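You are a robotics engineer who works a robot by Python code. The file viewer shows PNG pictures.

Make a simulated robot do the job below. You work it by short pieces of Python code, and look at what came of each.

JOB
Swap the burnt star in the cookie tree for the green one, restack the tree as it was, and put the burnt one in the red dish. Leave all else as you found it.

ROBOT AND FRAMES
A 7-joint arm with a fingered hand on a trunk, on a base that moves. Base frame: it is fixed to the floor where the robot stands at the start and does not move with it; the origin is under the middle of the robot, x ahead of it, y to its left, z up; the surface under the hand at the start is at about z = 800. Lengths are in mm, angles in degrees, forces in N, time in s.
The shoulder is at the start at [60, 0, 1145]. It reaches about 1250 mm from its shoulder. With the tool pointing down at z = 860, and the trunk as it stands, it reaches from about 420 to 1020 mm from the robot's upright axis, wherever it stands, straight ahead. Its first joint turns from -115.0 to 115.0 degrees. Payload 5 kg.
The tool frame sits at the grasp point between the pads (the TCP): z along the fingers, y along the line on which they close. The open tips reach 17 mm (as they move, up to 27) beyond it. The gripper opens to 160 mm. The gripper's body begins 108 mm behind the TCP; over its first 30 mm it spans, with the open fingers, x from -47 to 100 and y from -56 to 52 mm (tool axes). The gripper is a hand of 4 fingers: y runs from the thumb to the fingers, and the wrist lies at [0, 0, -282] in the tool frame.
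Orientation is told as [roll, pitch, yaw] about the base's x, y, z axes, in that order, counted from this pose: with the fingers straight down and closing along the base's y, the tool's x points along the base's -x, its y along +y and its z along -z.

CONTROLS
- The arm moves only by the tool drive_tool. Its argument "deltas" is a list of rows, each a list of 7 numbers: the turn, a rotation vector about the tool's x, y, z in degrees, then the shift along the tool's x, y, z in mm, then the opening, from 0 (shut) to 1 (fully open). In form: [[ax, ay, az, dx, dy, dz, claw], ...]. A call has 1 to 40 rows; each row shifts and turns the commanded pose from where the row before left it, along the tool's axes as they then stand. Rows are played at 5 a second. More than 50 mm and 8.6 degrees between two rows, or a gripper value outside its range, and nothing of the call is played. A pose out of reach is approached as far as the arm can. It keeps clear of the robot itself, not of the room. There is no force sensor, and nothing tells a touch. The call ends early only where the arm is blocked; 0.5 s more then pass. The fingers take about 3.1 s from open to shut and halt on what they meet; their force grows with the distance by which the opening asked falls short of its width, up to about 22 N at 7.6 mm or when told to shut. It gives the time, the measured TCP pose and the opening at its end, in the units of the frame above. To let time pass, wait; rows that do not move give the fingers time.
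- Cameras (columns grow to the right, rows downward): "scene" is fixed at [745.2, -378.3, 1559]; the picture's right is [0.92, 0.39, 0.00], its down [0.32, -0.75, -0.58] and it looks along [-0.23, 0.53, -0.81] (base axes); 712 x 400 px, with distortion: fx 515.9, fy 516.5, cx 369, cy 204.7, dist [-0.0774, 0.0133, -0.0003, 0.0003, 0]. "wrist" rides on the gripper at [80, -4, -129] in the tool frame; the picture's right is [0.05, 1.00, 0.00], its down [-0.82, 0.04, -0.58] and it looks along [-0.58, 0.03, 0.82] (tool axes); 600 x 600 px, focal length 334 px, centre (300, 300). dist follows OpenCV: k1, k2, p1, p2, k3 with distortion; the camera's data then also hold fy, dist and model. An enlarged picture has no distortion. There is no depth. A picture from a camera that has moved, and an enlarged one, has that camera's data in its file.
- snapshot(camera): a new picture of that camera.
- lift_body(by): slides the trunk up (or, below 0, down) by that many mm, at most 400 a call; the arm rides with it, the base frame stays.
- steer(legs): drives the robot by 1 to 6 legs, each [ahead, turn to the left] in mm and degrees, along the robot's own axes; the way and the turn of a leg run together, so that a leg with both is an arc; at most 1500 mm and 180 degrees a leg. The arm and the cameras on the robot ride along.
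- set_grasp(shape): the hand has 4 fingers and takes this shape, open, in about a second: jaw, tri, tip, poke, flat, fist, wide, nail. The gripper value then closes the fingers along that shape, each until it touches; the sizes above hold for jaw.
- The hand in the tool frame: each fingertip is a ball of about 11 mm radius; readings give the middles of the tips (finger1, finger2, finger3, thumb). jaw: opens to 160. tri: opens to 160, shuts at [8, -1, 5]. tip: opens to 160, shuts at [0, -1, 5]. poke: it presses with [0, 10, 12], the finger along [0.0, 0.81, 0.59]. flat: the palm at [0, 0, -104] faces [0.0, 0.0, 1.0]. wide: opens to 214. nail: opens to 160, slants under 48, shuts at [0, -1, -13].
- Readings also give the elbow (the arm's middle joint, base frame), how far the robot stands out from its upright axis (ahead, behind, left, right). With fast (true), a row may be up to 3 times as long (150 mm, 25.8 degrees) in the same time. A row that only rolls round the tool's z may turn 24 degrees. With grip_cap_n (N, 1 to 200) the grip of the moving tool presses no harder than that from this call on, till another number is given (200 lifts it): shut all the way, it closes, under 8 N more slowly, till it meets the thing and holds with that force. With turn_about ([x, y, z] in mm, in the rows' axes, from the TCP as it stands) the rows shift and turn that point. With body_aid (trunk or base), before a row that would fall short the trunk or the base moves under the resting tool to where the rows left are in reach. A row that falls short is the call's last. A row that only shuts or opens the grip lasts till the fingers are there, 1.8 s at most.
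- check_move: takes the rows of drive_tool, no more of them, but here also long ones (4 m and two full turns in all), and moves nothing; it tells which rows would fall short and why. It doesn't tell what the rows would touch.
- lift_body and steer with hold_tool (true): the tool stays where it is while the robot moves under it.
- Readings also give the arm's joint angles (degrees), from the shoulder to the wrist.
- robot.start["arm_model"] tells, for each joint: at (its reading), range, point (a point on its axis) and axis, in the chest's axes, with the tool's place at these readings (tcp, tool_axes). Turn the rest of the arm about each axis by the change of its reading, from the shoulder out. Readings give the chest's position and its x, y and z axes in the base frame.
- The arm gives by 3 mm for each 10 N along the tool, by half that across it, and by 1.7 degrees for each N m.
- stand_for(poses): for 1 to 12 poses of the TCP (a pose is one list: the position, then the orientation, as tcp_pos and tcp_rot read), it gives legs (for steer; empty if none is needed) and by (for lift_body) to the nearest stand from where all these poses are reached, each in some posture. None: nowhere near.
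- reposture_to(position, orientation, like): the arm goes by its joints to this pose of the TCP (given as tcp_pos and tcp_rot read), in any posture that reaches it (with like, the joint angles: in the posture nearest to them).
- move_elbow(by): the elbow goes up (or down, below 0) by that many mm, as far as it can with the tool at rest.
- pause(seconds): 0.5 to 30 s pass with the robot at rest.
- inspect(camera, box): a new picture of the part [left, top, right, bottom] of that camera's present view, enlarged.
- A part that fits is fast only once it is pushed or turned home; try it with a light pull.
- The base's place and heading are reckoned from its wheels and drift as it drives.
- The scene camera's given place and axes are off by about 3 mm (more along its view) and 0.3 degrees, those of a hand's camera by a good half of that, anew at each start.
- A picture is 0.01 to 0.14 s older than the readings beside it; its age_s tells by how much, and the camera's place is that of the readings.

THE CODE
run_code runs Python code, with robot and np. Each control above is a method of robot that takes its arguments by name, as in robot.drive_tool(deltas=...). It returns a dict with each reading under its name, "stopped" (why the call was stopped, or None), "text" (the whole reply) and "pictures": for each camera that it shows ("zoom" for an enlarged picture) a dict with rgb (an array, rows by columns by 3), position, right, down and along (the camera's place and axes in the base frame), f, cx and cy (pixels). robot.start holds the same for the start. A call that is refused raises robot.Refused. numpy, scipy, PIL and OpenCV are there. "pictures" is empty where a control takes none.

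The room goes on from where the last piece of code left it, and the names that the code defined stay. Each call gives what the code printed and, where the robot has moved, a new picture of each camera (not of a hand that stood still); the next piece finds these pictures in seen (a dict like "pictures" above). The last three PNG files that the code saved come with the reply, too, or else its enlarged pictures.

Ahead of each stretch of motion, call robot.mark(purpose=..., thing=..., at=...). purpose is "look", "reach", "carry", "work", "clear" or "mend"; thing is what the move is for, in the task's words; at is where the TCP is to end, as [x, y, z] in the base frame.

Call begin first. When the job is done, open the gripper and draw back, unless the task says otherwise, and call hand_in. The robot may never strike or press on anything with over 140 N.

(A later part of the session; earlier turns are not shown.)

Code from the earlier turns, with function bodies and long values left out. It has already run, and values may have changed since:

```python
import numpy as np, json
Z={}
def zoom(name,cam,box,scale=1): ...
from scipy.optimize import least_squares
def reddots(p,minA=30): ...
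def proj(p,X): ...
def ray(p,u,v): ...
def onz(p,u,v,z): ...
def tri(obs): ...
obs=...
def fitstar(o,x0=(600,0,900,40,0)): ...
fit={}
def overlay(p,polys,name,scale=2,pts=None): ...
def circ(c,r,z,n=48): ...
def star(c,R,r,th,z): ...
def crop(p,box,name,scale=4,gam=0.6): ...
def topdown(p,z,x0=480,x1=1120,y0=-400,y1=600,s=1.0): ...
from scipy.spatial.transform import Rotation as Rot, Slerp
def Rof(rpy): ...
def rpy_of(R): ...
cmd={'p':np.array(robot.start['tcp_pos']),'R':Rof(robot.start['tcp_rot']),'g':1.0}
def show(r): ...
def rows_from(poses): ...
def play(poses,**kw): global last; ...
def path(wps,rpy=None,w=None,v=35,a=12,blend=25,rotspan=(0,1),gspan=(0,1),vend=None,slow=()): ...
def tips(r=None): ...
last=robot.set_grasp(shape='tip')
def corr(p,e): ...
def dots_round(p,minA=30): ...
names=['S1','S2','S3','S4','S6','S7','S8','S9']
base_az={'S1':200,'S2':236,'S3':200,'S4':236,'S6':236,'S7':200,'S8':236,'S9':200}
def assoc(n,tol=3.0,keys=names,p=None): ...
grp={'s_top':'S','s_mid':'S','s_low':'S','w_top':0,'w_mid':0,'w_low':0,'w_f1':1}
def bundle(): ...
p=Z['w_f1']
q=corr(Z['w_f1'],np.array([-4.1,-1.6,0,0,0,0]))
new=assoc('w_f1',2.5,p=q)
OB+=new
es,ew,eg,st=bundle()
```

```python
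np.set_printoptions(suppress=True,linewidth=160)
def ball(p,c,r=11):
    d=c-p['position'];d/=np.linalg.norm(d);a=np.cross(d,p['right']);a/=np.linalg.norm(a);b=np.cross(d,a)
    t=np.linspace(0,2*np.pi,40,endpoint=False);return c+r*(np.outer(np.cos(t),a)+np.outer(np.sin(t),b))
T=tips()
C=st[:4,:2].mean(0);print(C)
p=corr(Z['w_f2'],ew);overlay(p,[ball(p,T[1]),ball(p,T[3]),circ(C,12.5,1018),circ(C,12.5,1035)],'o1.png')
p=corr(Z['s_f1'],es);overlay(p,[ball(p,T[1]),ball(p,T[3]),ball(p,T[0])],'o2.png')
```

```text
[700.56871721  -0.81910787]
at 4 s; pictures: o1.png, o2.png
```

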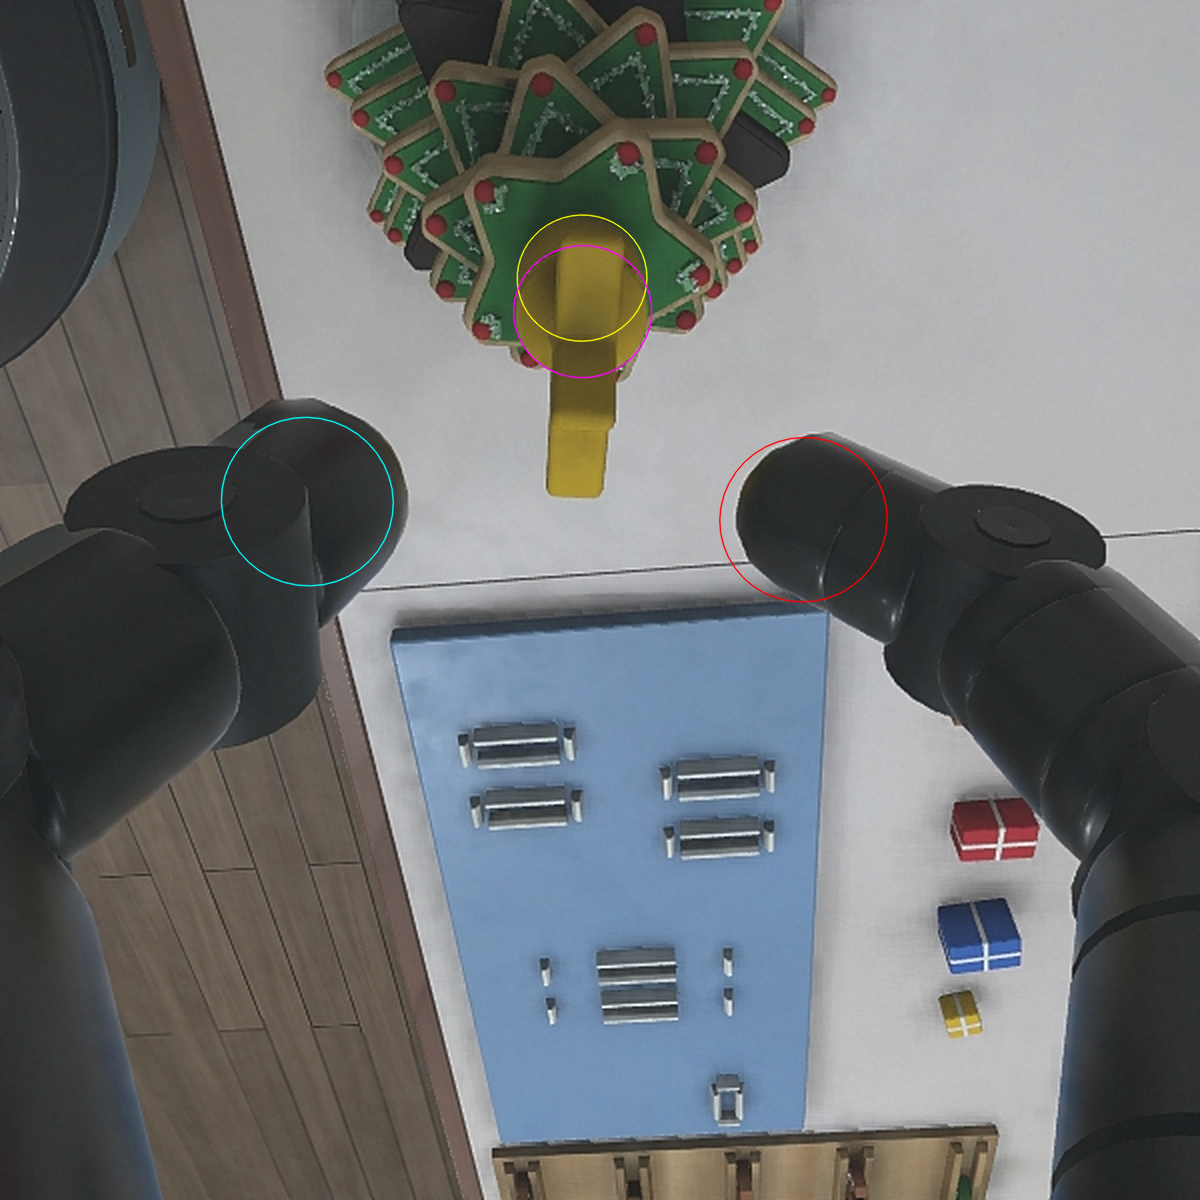

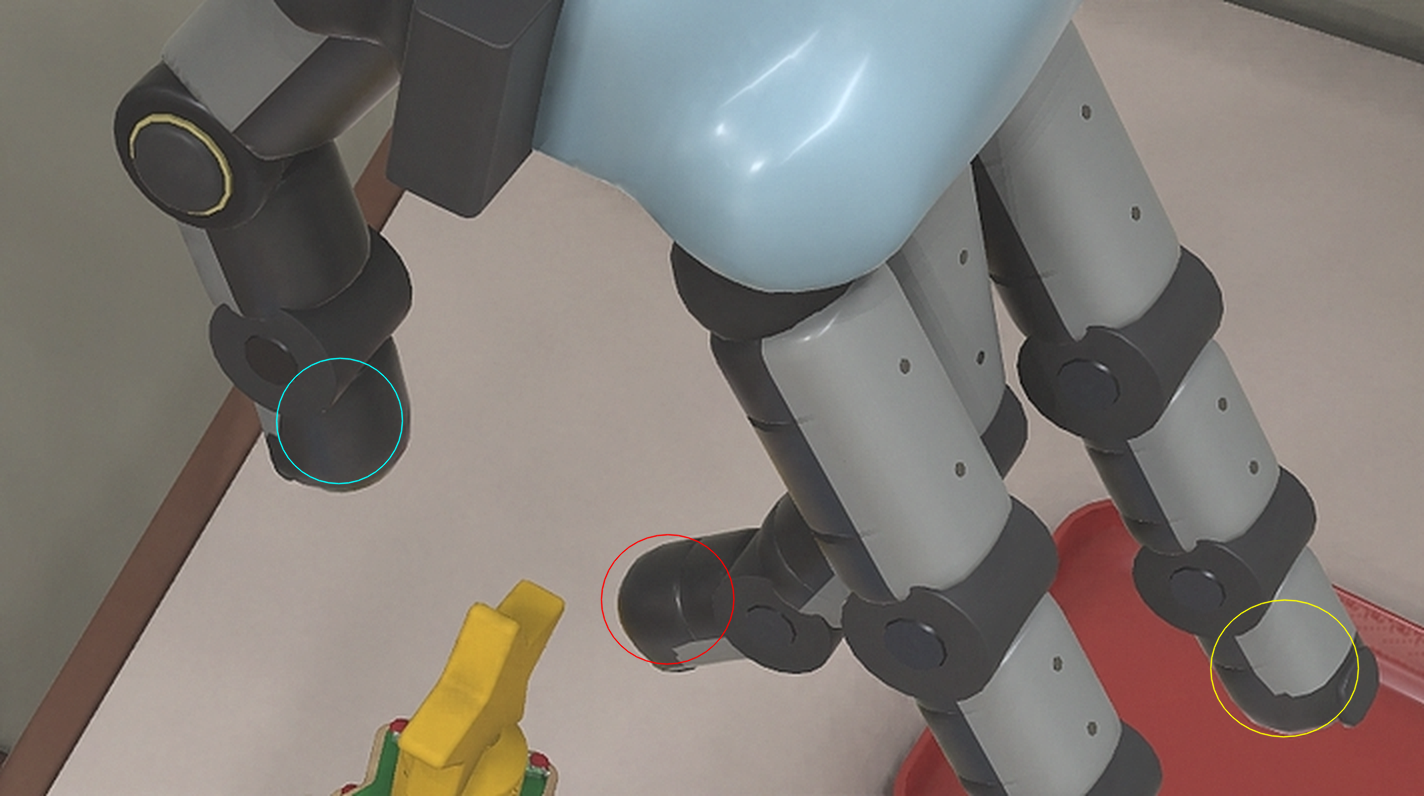

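```python
def off(): return np.array(last['tcp_pos'])-cmd['p']
def hold(n=1,w=None): 
    return [(cmd['p'].copy(),cmd['R'],cmd['g'] if w is None else w/160)]*n
def then(ps,n=1,w=None):
    q,Q,g=ps[-1];return ps+[(q,Q,g if w is None else w/160)]*n
o=off();tgt=np.array([C[0],C[1],1061.])
robot.mark(purpose='reach',thing='yellow topper of the cookie tree',at=tgt.tolist())
ps=path([tgt-o],w=26,v=20,a=8)
ps=then(ps,1,0)
r=play(ps,grip_cap_n=10)
zoom('a','scene',[410,165,510,235],2);zoom('b','wrist',[200,190,400,390],2)
```

```text
t 7.5 pos [701.4, 1.0, 1062.6] rot [-0.2, -0.2, -102.3] w 4.8 stopped None
 tips [[30.2, 105.0, 0.9], [-0.1, 11.6, 6.0], [-29.8, 105.1, 1.0], [0.4, -15.8, 4.4]] q [4.5, 24.5, 5.8, 102.0, -3.1, 53.9, 15.0] | cmd [ 701.2    0.7 1063.2] [   0.     0.  -102.5]
a (398, 712, 3) 2916.4 -160.9 225.3
b (600, 600, 3) 1003.1 300.0 330.0
at 8 s; pictures: scene, wrist, a.png, b.png
```

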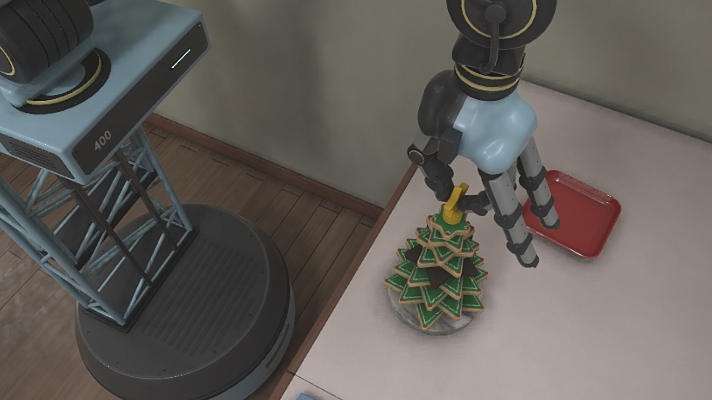

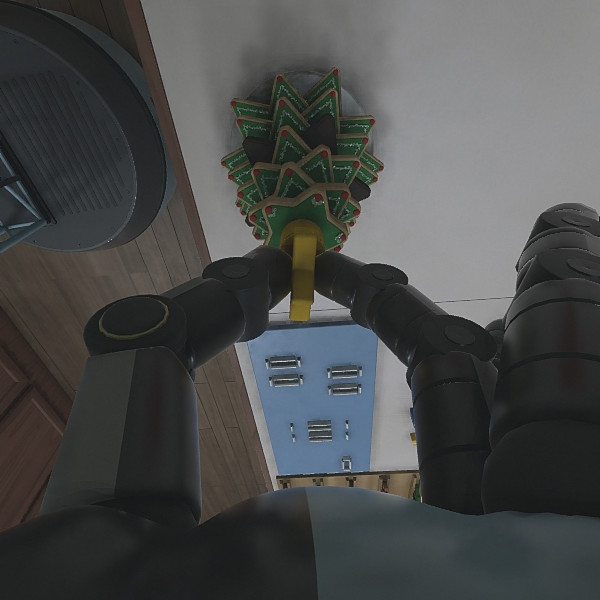

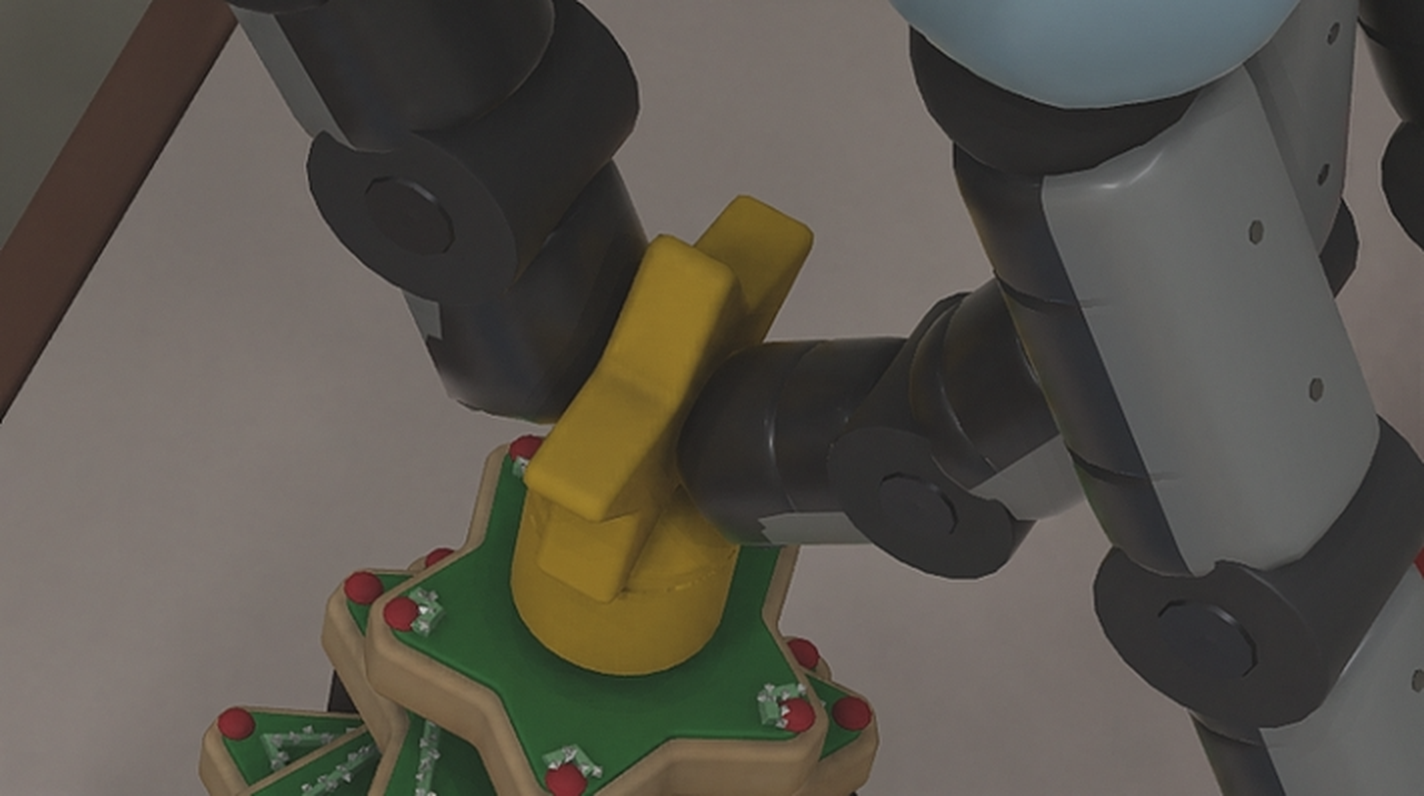

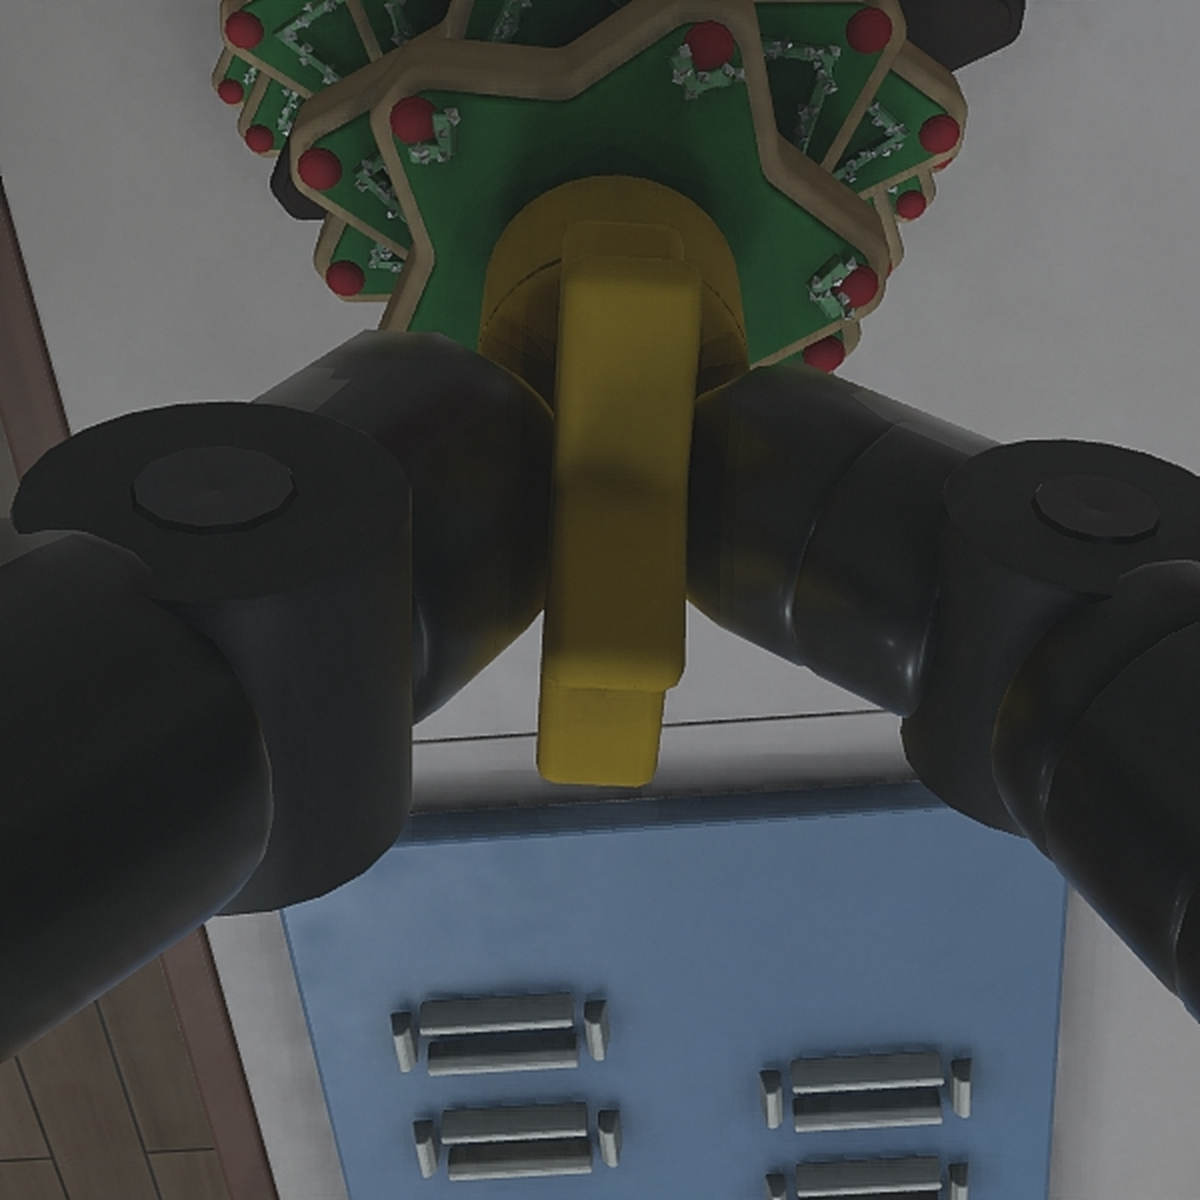

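```python
grip={'top':dict(p=np.array(last['tcp_pos']),rot=last['tcp_rot'],cmd=cmd['p'].copy())}
print('corner',tri([(corr(Z['s_corner'],es),233,171),(corr(Z['w_corner'],ew),316,254)]))
robot.mark(purpose='carry',thing='yellow topper of the cookie tree',at=[800,-150,843])
ps=path([cmd['p']+[0,0,32]],v=8,a=5)
r=play(ps)
zoom('a','scene',[410,160,510,230],2);zoom('b','wrist',[220,150,380,310],2)
```

```text
corner (array([ 554.11747497, -206.33674274,  798.48638009]), [np.float64(0.41338530260451634), np.float64(0.4133853026042968)])
t 9.2 pos [700.3, 0.4, 1096.2] rot [-0.2, -0.2, -102.3] w 4.7 stopped None
 tips [[29.3, 104.5, 1.6], [-0.1, 11.6, 6.0], [-30.2, 104.4, 1.2], [0.4, -15.8, 4.4]] q [4.5, 22.6, 5.9, 100.2, -2.8, 57.6, 14.7] | cmd [ 701.2    0.7 1095.2] [   0.     0.  -102.5]
a (398, 712, 3) 2916.4 -160.9 253.6
b (600, 600, 3) 1253.9 300.0 562.5
at 9 s; pictures: scene, wrist, a.png, b.png
```

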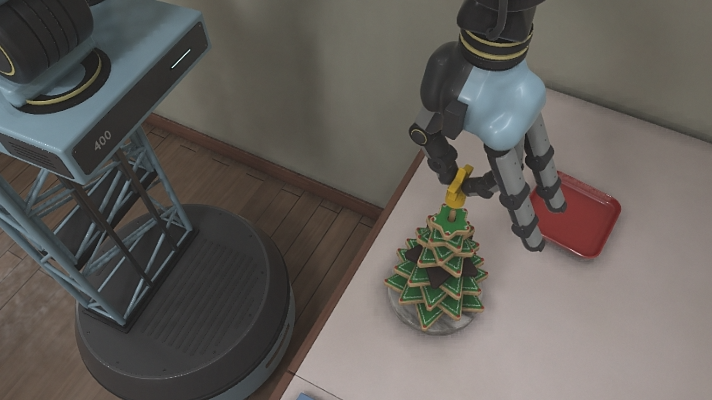

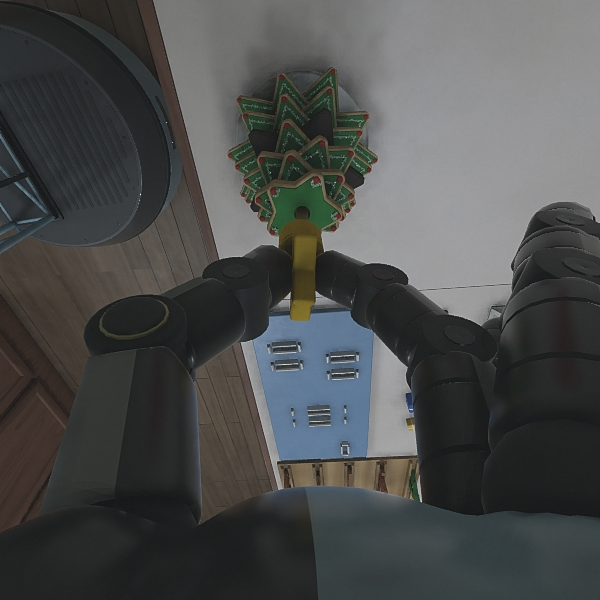

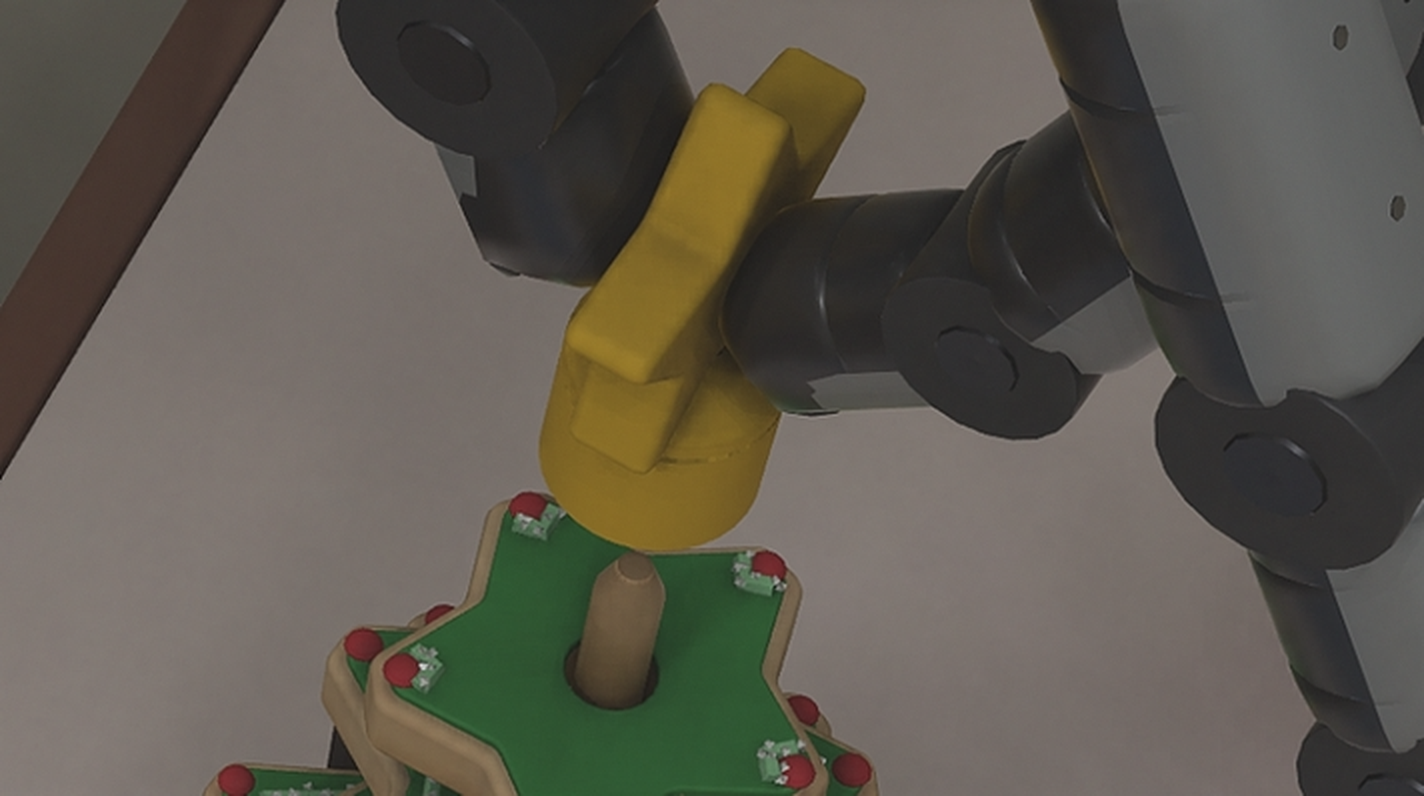

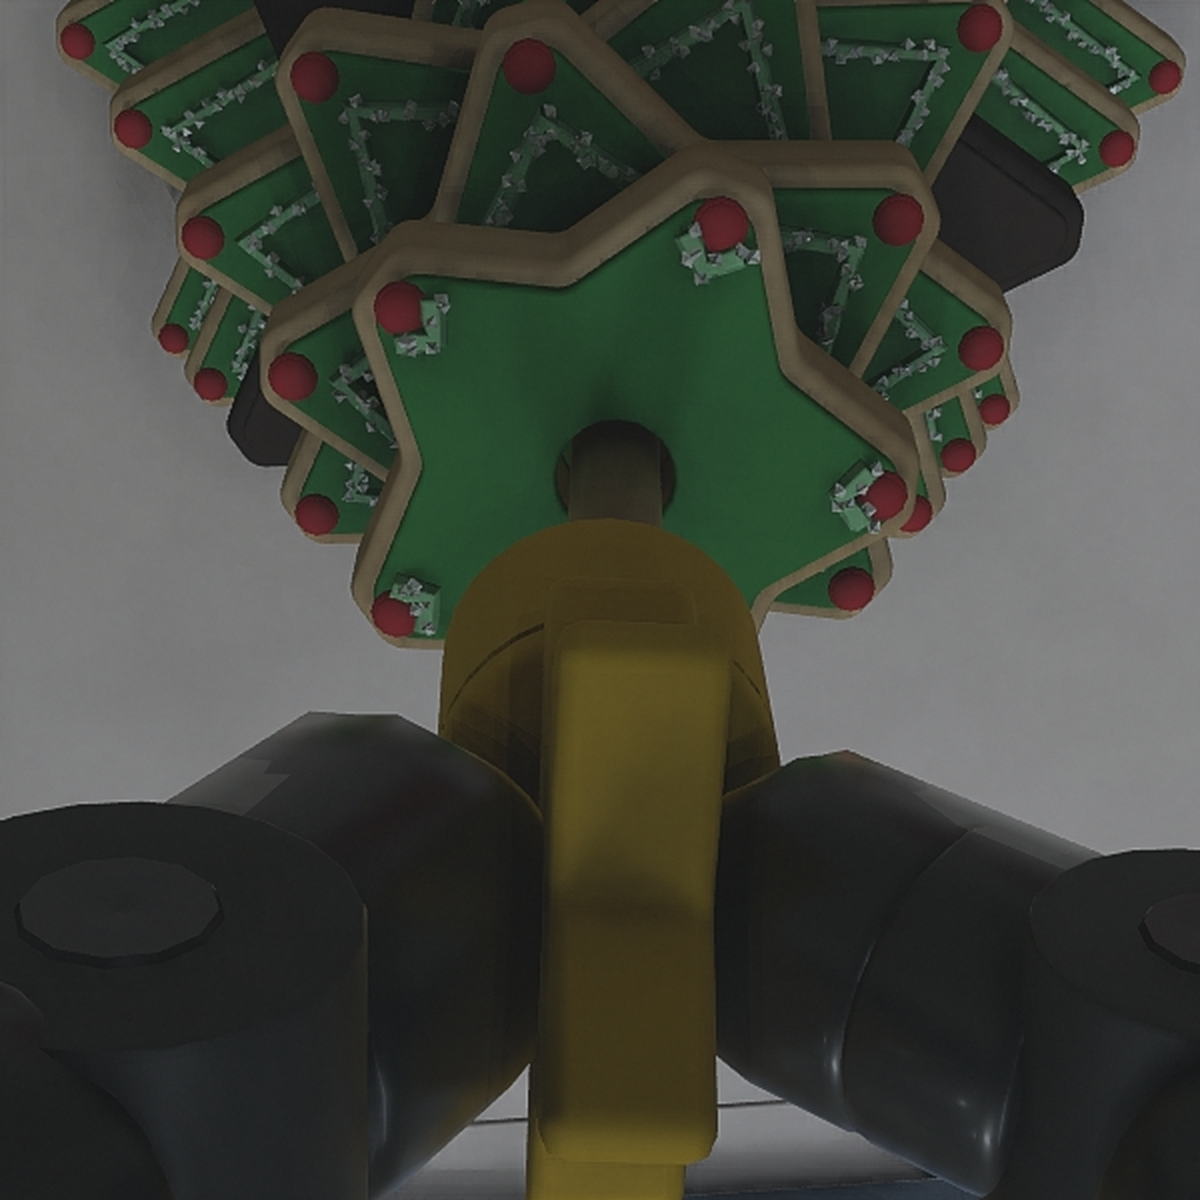

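```python
pa=corr(Z['a'],es);Z['rod_s']=Z['a'];Z['top_in_hand_w']=Z['b']
def on_axis(p,u,v,c):
    d=ray(p,u,v);t=((c-p['position'][:2])@d[:2])/(d[:2]@d[:2]);return p['position']+t*d
print('rod top',on_axis(pa,634/2,568/2,C),'hole',on_axis(pa,612/2,672/2,C))
ps_=corr(Z['s_top'],es)
for z in (1016,1017,1018,1019): print(z,np.linalg.norm(onz(ps_,768/2,561/2,z)[:2]-C).round(2),np.linalg.norm(onz(corr(Z['w_top'],ew),620/2,396/2,z)[:2]-C).round(2))
spot={'top':np.array([800.,-150])}
ps=path([[800,-150,1098],[800,-150,849]],v=45,a=12,blend=110,slow=[(-25,0,12)])
P=np.array([q for q,_,_ in ps]);print(np.c_[P,np.linalg.norm(P[:,:2]-C,axis=1)].round(0))
r=play(ps)
zoom('a','wrist',[220,170,380,330],2)
```

```text
rod top [ 700.58153384   -0.81754785 1031.48283022] hole [ 700.78353314   -0.79307702 1011.05784286]
1016 11.24 11.88
1017 11.89 12.47
1018 12.55 13.06
1019 13.21 13.66
[[ 705.   -5. 1095.    6.]
 [ 715.  -20. 1096.   24.]
 [ 730.  -44. 1096.   52.]
 [ 752.  -76. 1095.   91.]
 [ 774. -110. 1084.  132.]
 [ 791. -136. 1056.  163.]
 [ 799. -148. 1016.  177.]
 [ 800. -150.  973.  179.]
 [ 800. -150.  932.  179.]
 [ 800. -150.  900.  179.]
 [ 800. -150.  879.  179.]
 [ 800. -150.  867.  179.]
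 [ 800. -150.  855.  179.]
 [ 800. -150.  849.  179.]]
t 12.3 pos [800.3, -150.6, 848.3] rot [0.2, -0.2, -102.4] w 4.6 stopped None
 tips [[29.3, 104.5, 1.6], [-0.1, 11.6, 6.0], [-30.2, 104.4, 1.2], [0.4, -15.8, 4.4]] q [13.7, 49.5, 3.3, 87.2, -4.0, 43.3, 3.8] | cmd [ 800. -150.  849.] [   0.     0.  -102.5]
a (600, 600, 3) 1253.9 300.0 487.5
at 12 s; pictures: scene, wrist, a.png
```

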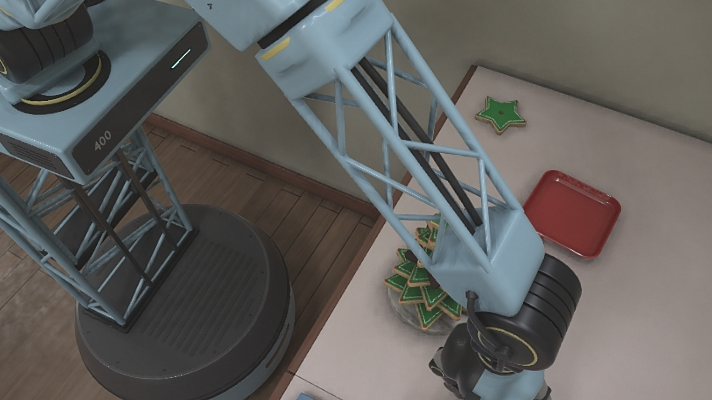

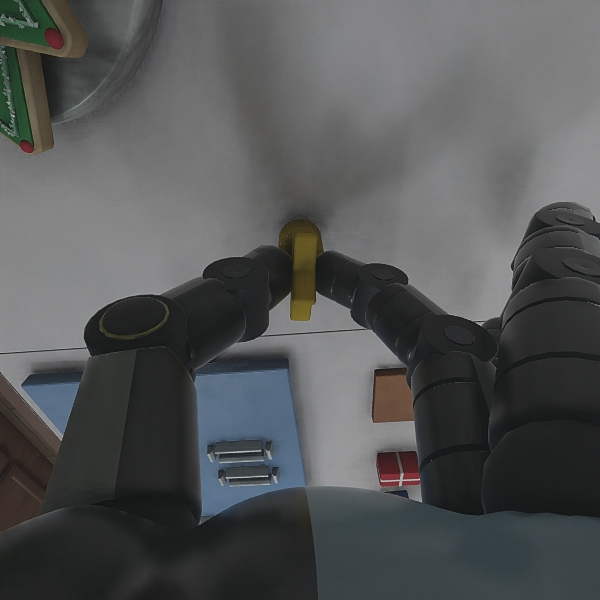

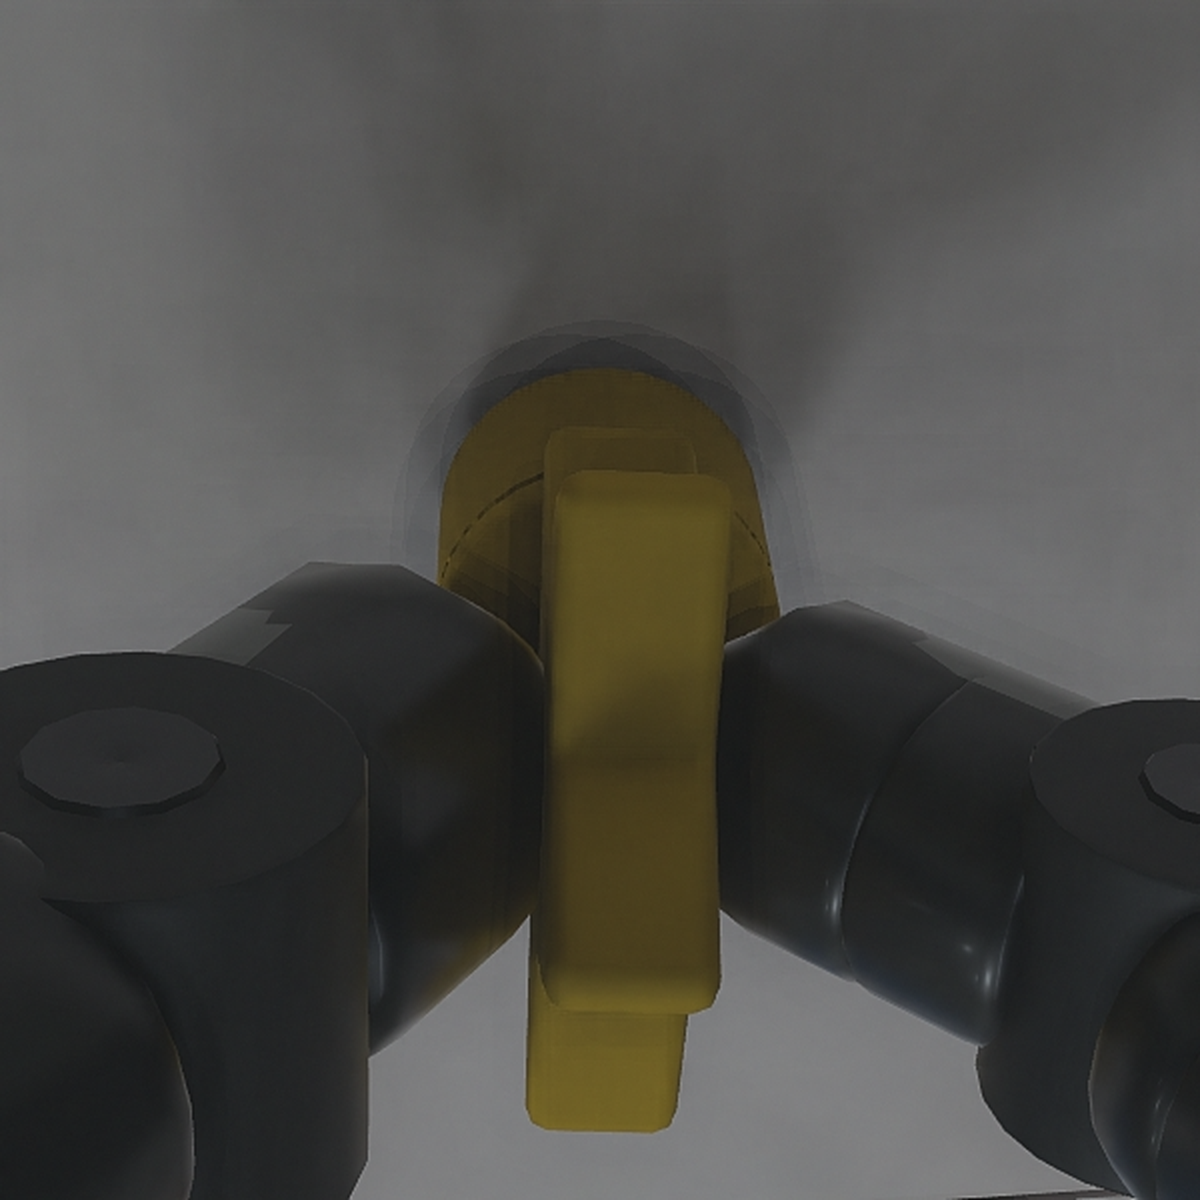

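```python
crop(Z['top_in_hand_w'],(260,195,360,275),'c1.png',10,0.5)
crop(Z['rod_s'],(260,265,360,365),'c2.png',8,0.6)
pa=corr(Z['top_in_hand_w'],ew)
overlay(pa,[star(C,30,18.5,203.1,1009.5),star(C,30,18.5,203.1,1000),circ(C,5.25,1011),circ(C,5.25,1000),circ(C,5.25,990)],'o1.png')
```

```text
at 12 s; pictures: c1.png, c2.png, o1.png
```

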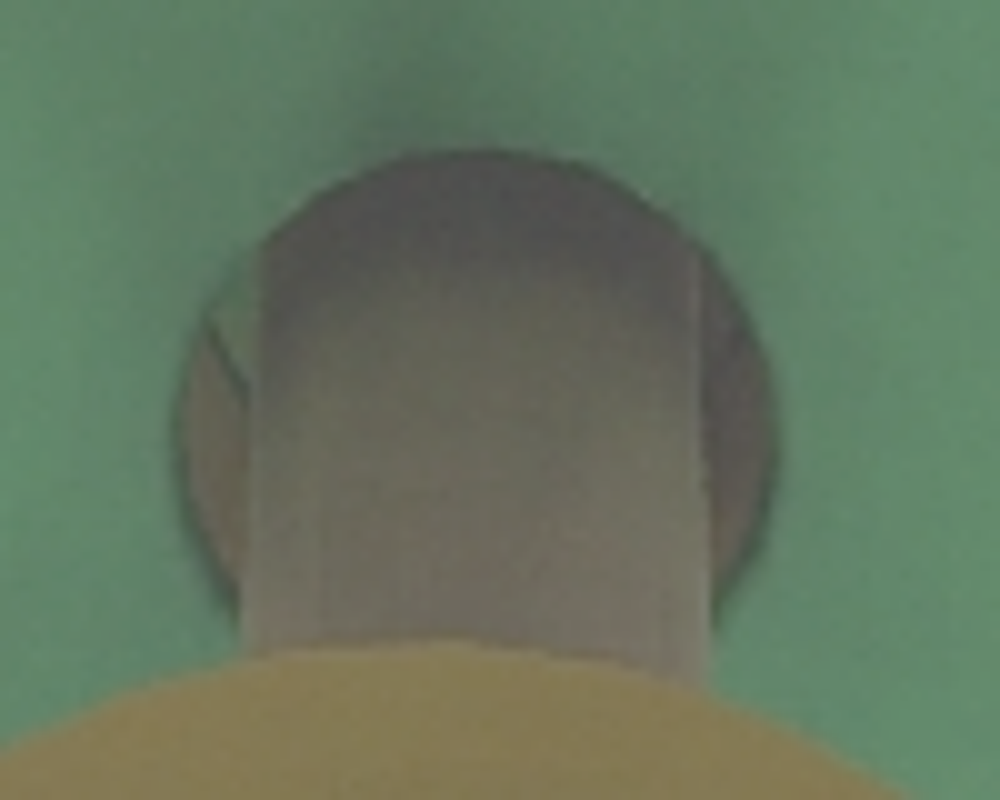

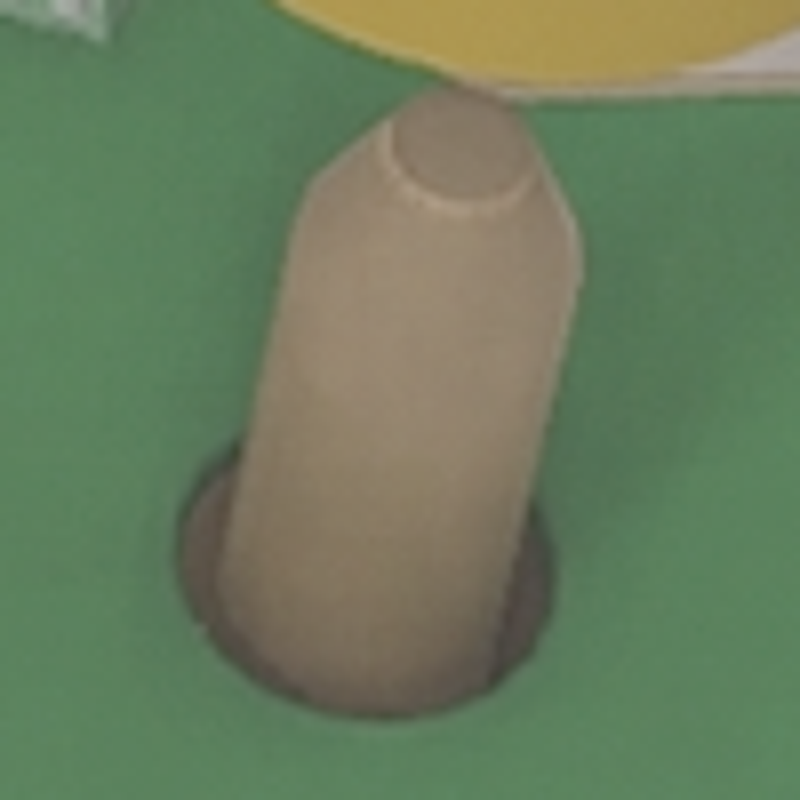

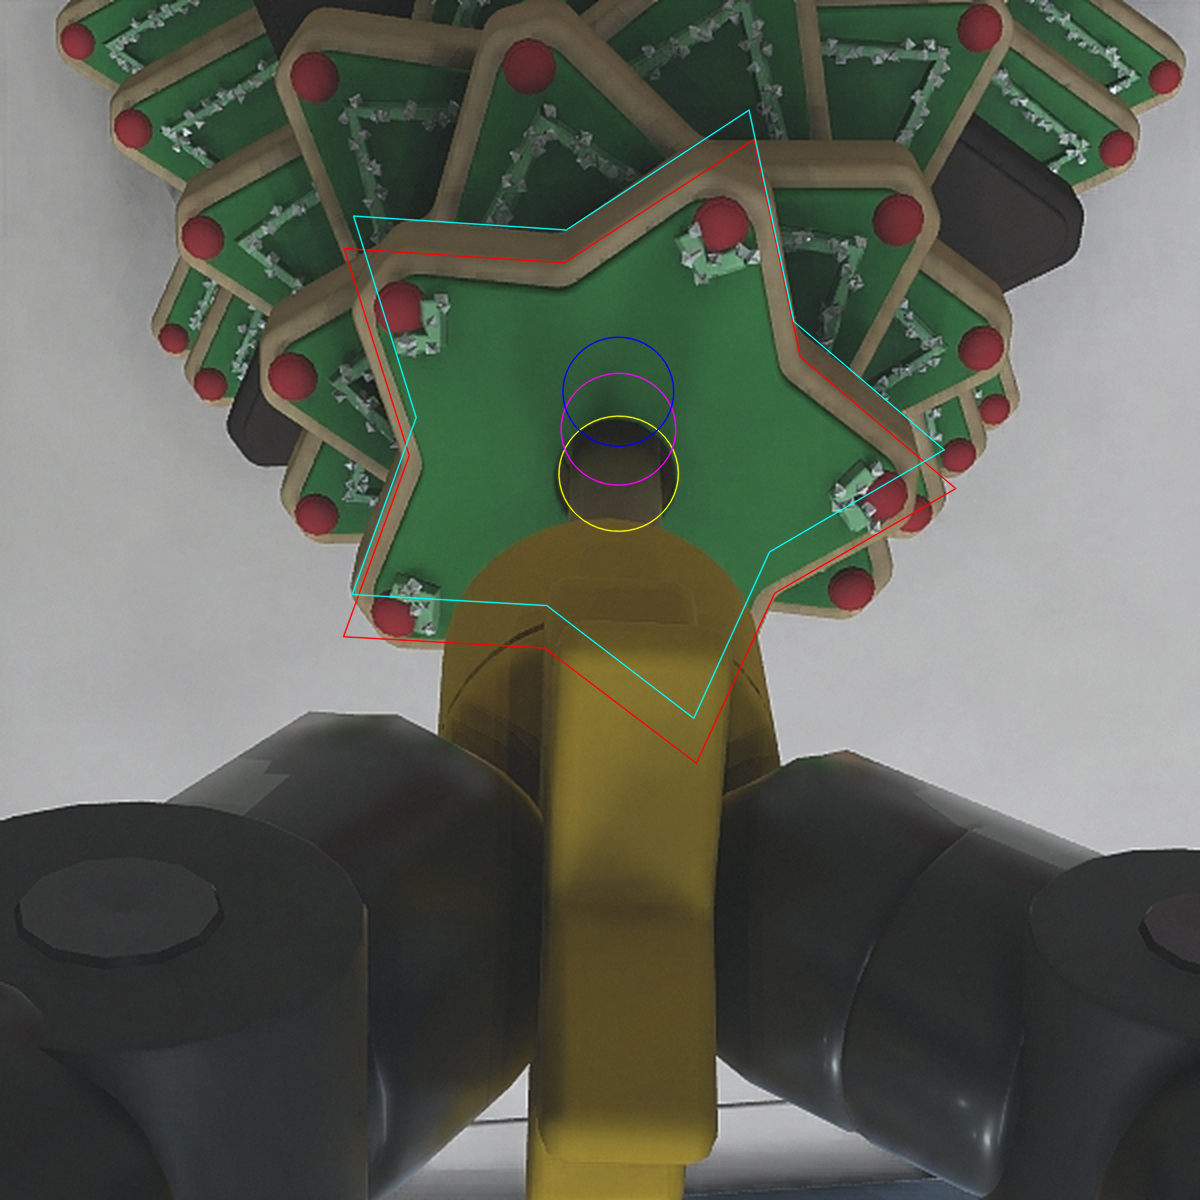

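```python
TZ=799.5
def hand_spheres(w):
    h=w/2
    return np.array([[0,-(h+13),4,13],[0,-min(h+28,92),-18,16],[0,-min(h+50,88),-50,18],[0,-65,-100,20],
      [0,h+10,6,10.5],[0,min(h+30,90),-3,13],[0,min(h+55,88),-35,15],[0,60,-90,15],
      [30,123,-13,12],[-30,123,-13,12],[30,95,-45,14],[-30,95,-45,14],[30,65,-85,14],[-30,65,-85,14],
      [30,105,1 if w<35 else -25,12],[-30,105,1 if w<35 else -25,12],[0,0,-160,65],[88,-4,-135,28]],float)
ztop={'S1':1011.,'S2':989.8,'S3':968.6,'S4':947.5,'B':926.4,'S6':905.3,'S7':884.2,'S8':863.,'S9':841.9}
Rtip={'S1':27.5,'S2':34.5,'S3':41.5,'S4':48.5,'B':55.5,'S6':62.5,'S7':69.5,'S8':76.5,'S9':83.5,'G':55.5}
ontree=list(ztop);ontable={}
def obstacles(skip=()):
    ob=[('rod',C,4,1031.5),('dish',np.array([873.,228]),98,824)]
    ob+=[(k,C,Rtip[k],ztop[k]+3) for k in ontree]+[(k,c,r,z) for k,(c,r,z) in ontable.items()]
    return [o for o in ob if o[0] not in skip]
def clearance(ps,held=None,skip=()):
    """least gap per obstacle; held=(tool xyz of its bottom centre, radius)"""
    best={}
    for i,(q,Q,g) in enumerate(ps):
        H=hand_spheres(g*160 if held is None else held[2]);W=q+H[:,:3]@Q.T
        for k,c,r,z in obstacles(skip):
            dr=np.linalg.norm(W[:,:2]-c,axis=1)-r;dz=W[:,2]-z
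            d=(np.hypot(np.maximum(dr,0),np.maximum(dz,0))-H[:,3]).min()
            if held is not None:
                b=q+Q@np.array(held[0]);d=min(d,np.hypot(max(np.linalg.norm(b[:2]-c)-r-held[1],0),max(b[2]-z,0)))
            if k not in best or d<best[k][0]: best[k]=(round(float(d)),i)
        wall=(548-W[:,1]-H[:,3]).min()
        if 'wall' not in best or wall<best['wall'][0]: best['wall']=(round(float(wall)),i)
    return {k:v for k,v in best.items() if v[0]<40}
def uv(az): return np.array([np.cos(np.radians(az)),np.sin(np.radians(az))])
ps=path([[800,-150,844.3]],v=4,a=4)
r=play(ps);set_top=np.array(last['tcp_pos'])
Z['top_set']=robot.inspect(camera='wrist',box=[220,170,380,330])['pictures']['zoom']
robot.mark(purpose='clear',thing='yellow topper of the cookie tree',at=[800,-150,890])
r=play(hold(1,32))
zoom('a','wrist',[220,170,380,330],2)
ontable['top']=(spot['top'],24,861)
tg=np.r_[C+9.5*uv(95.1),1042]
ps=path([[800,-150,1075],[tg[0],tg[1],1075],tg],rpy=[0,0,-84.9],w=54,v=45,blend=[130,30],rotspan=(0.2,0.9),gspan=(0.2,0.8))
print(len(ps),clearance(ps));print(np.array([q for q,_,_ in ps]).round(0))
```

```text
t 13.7 pos [800.4, -151.3, 845.0] rot [0.3, -0.2, -102.4] w 4.9 stopped None
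 tips [[29.3, 104.5, 1.6], [-0.1, 11.6, 6.0], [-30.2, 104.4, 1.2], [0.4, -15.8, 4.4]] q [13.7, 49.8, 3.3, 87.3, -4.0, 42.9, 3.7] | cmd [ 800.  -150.   844.3] [   0.     0.  -102.5]
t 15.4 pos [800.4, -151.1, 843.6] rot [0.2, -0.2, -102.4] w 30.2 stopped None
 tips [[30.1, 120.5, -12.2], [-0.2, 26.6, 6.5], [-29.8, 121.5, -11.7], [-0.4, -27.3, 3.6]] q [13.7, 49.9, 3.3, 87.3, -4.0, 42.8, 3.7] | cmd [ 800.  -150.   844.3] [   0.     0.  -102.5]
a (600, 600, 3) 1253.9 300.0 487.5
13 {'rod': (24, 12), 'S1': (14, 12), 'S2': (33, 12), 'top': (-8, 0)}
[[ 800. -150.  851.]
 [ 800. -150.  869.]
 [ 800. -150.  898.]
 [ 800. -150.  937.]
 [ 799. -148.  980.]
 [ 793. -140. 1022.]
 [ 780. -119. 1056.]
 [ 760.  -86. 1073.]
 [ 737.  -50. 1075.]
 [ 716.  -17. 1075.]
 [ 703.    4. 1065.]
 [ 700.    9. 1048.]
 [ 700.    9. 1042.]]
at 15 s; pictures: scene, wrist, a.png
```

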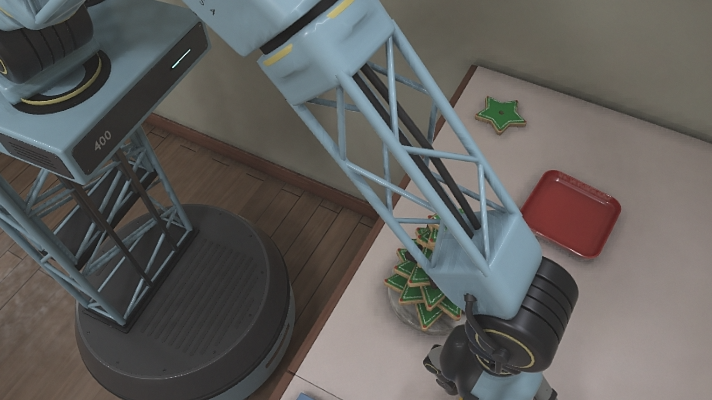

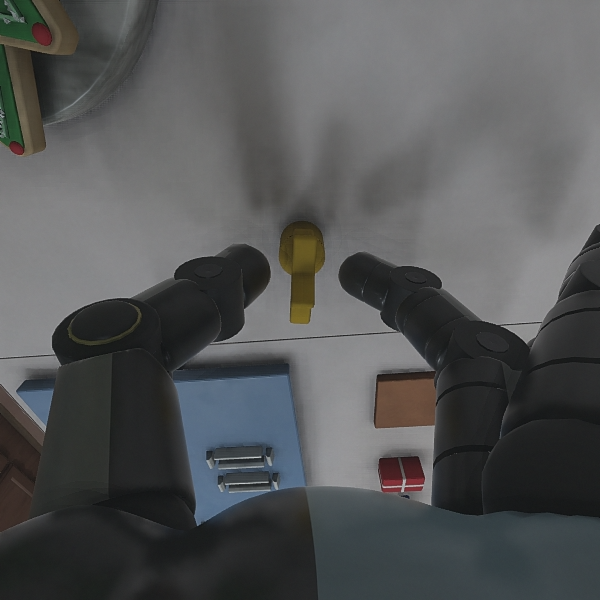

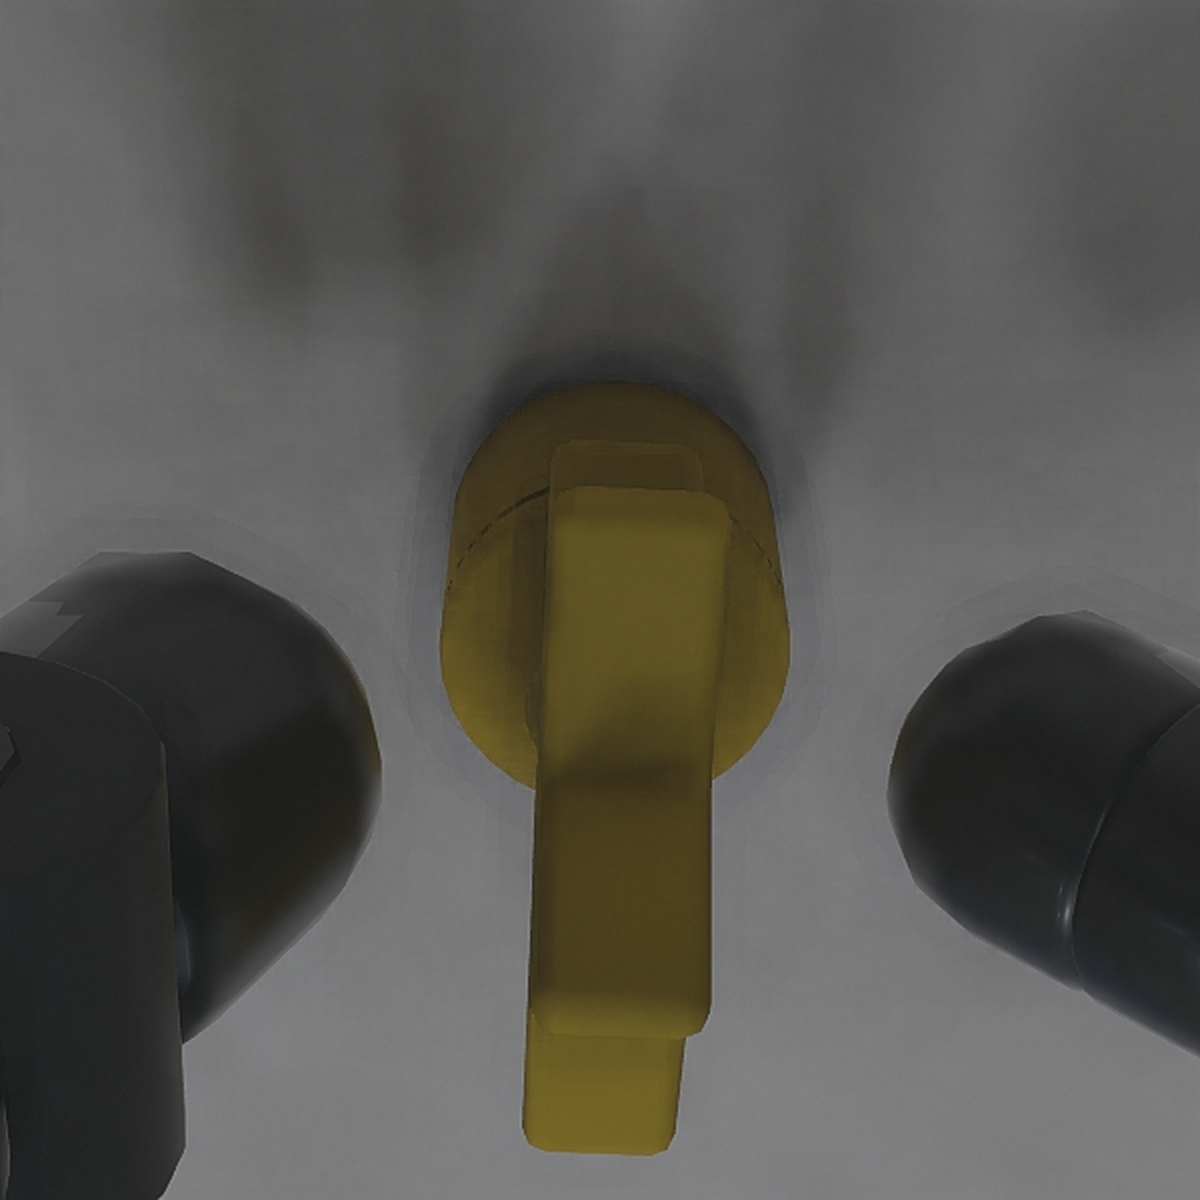

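```python
TZ=800.
Z['top_free']=Z['a'];top_free_pose=(np.array(last['tcp_pos']),last['tcp_rot'])
robot.mark(purpose='reach',thing='top star of the cookie tree',at=[tg[0],tg[1],1016])
r=play(ps)
zoom('a','scene',[405,175,505,245],2);zoom('b','wrist',[205,155,405,355],2)
fit={k:st[i].copy() for i,k in enumerate(names)}
pb=corr(Z['b'],ew);T=tips()
overlay(pb,[star(C,30,18.5,203.1,1009.5),star(C,37,20,239.1,988.3),star(C,44,23.3,203.1,967),ball(pb,T[1],10),ball(pb,T[3],13)],'o1.png')
```

```text
t 18.6 pos [698.5, 8.5, 1041.6] rot [-0.1, 0.0, -84.7] w 52.5 stopped None
 tips [[30.6, 124.4, -15.1], [0.2, 36.3, 6.8], [-30.1, 125.0, -14.9], [0.6, -39.7, 3.9]] q [6.5, 25.6, 9.3, 103.3, -5.2, 51.7, -0.2] | cmd [ 699.7    8.6 1042. ] [  0.    0.  -84.9]
a (398, 712, 3) 2920.0 -133.0 168.4
b (600, 600, 3) 1003.1 285.0 435.0
at 19 s; pictures: scene, wrist, a.png, b.png, o1.png
```

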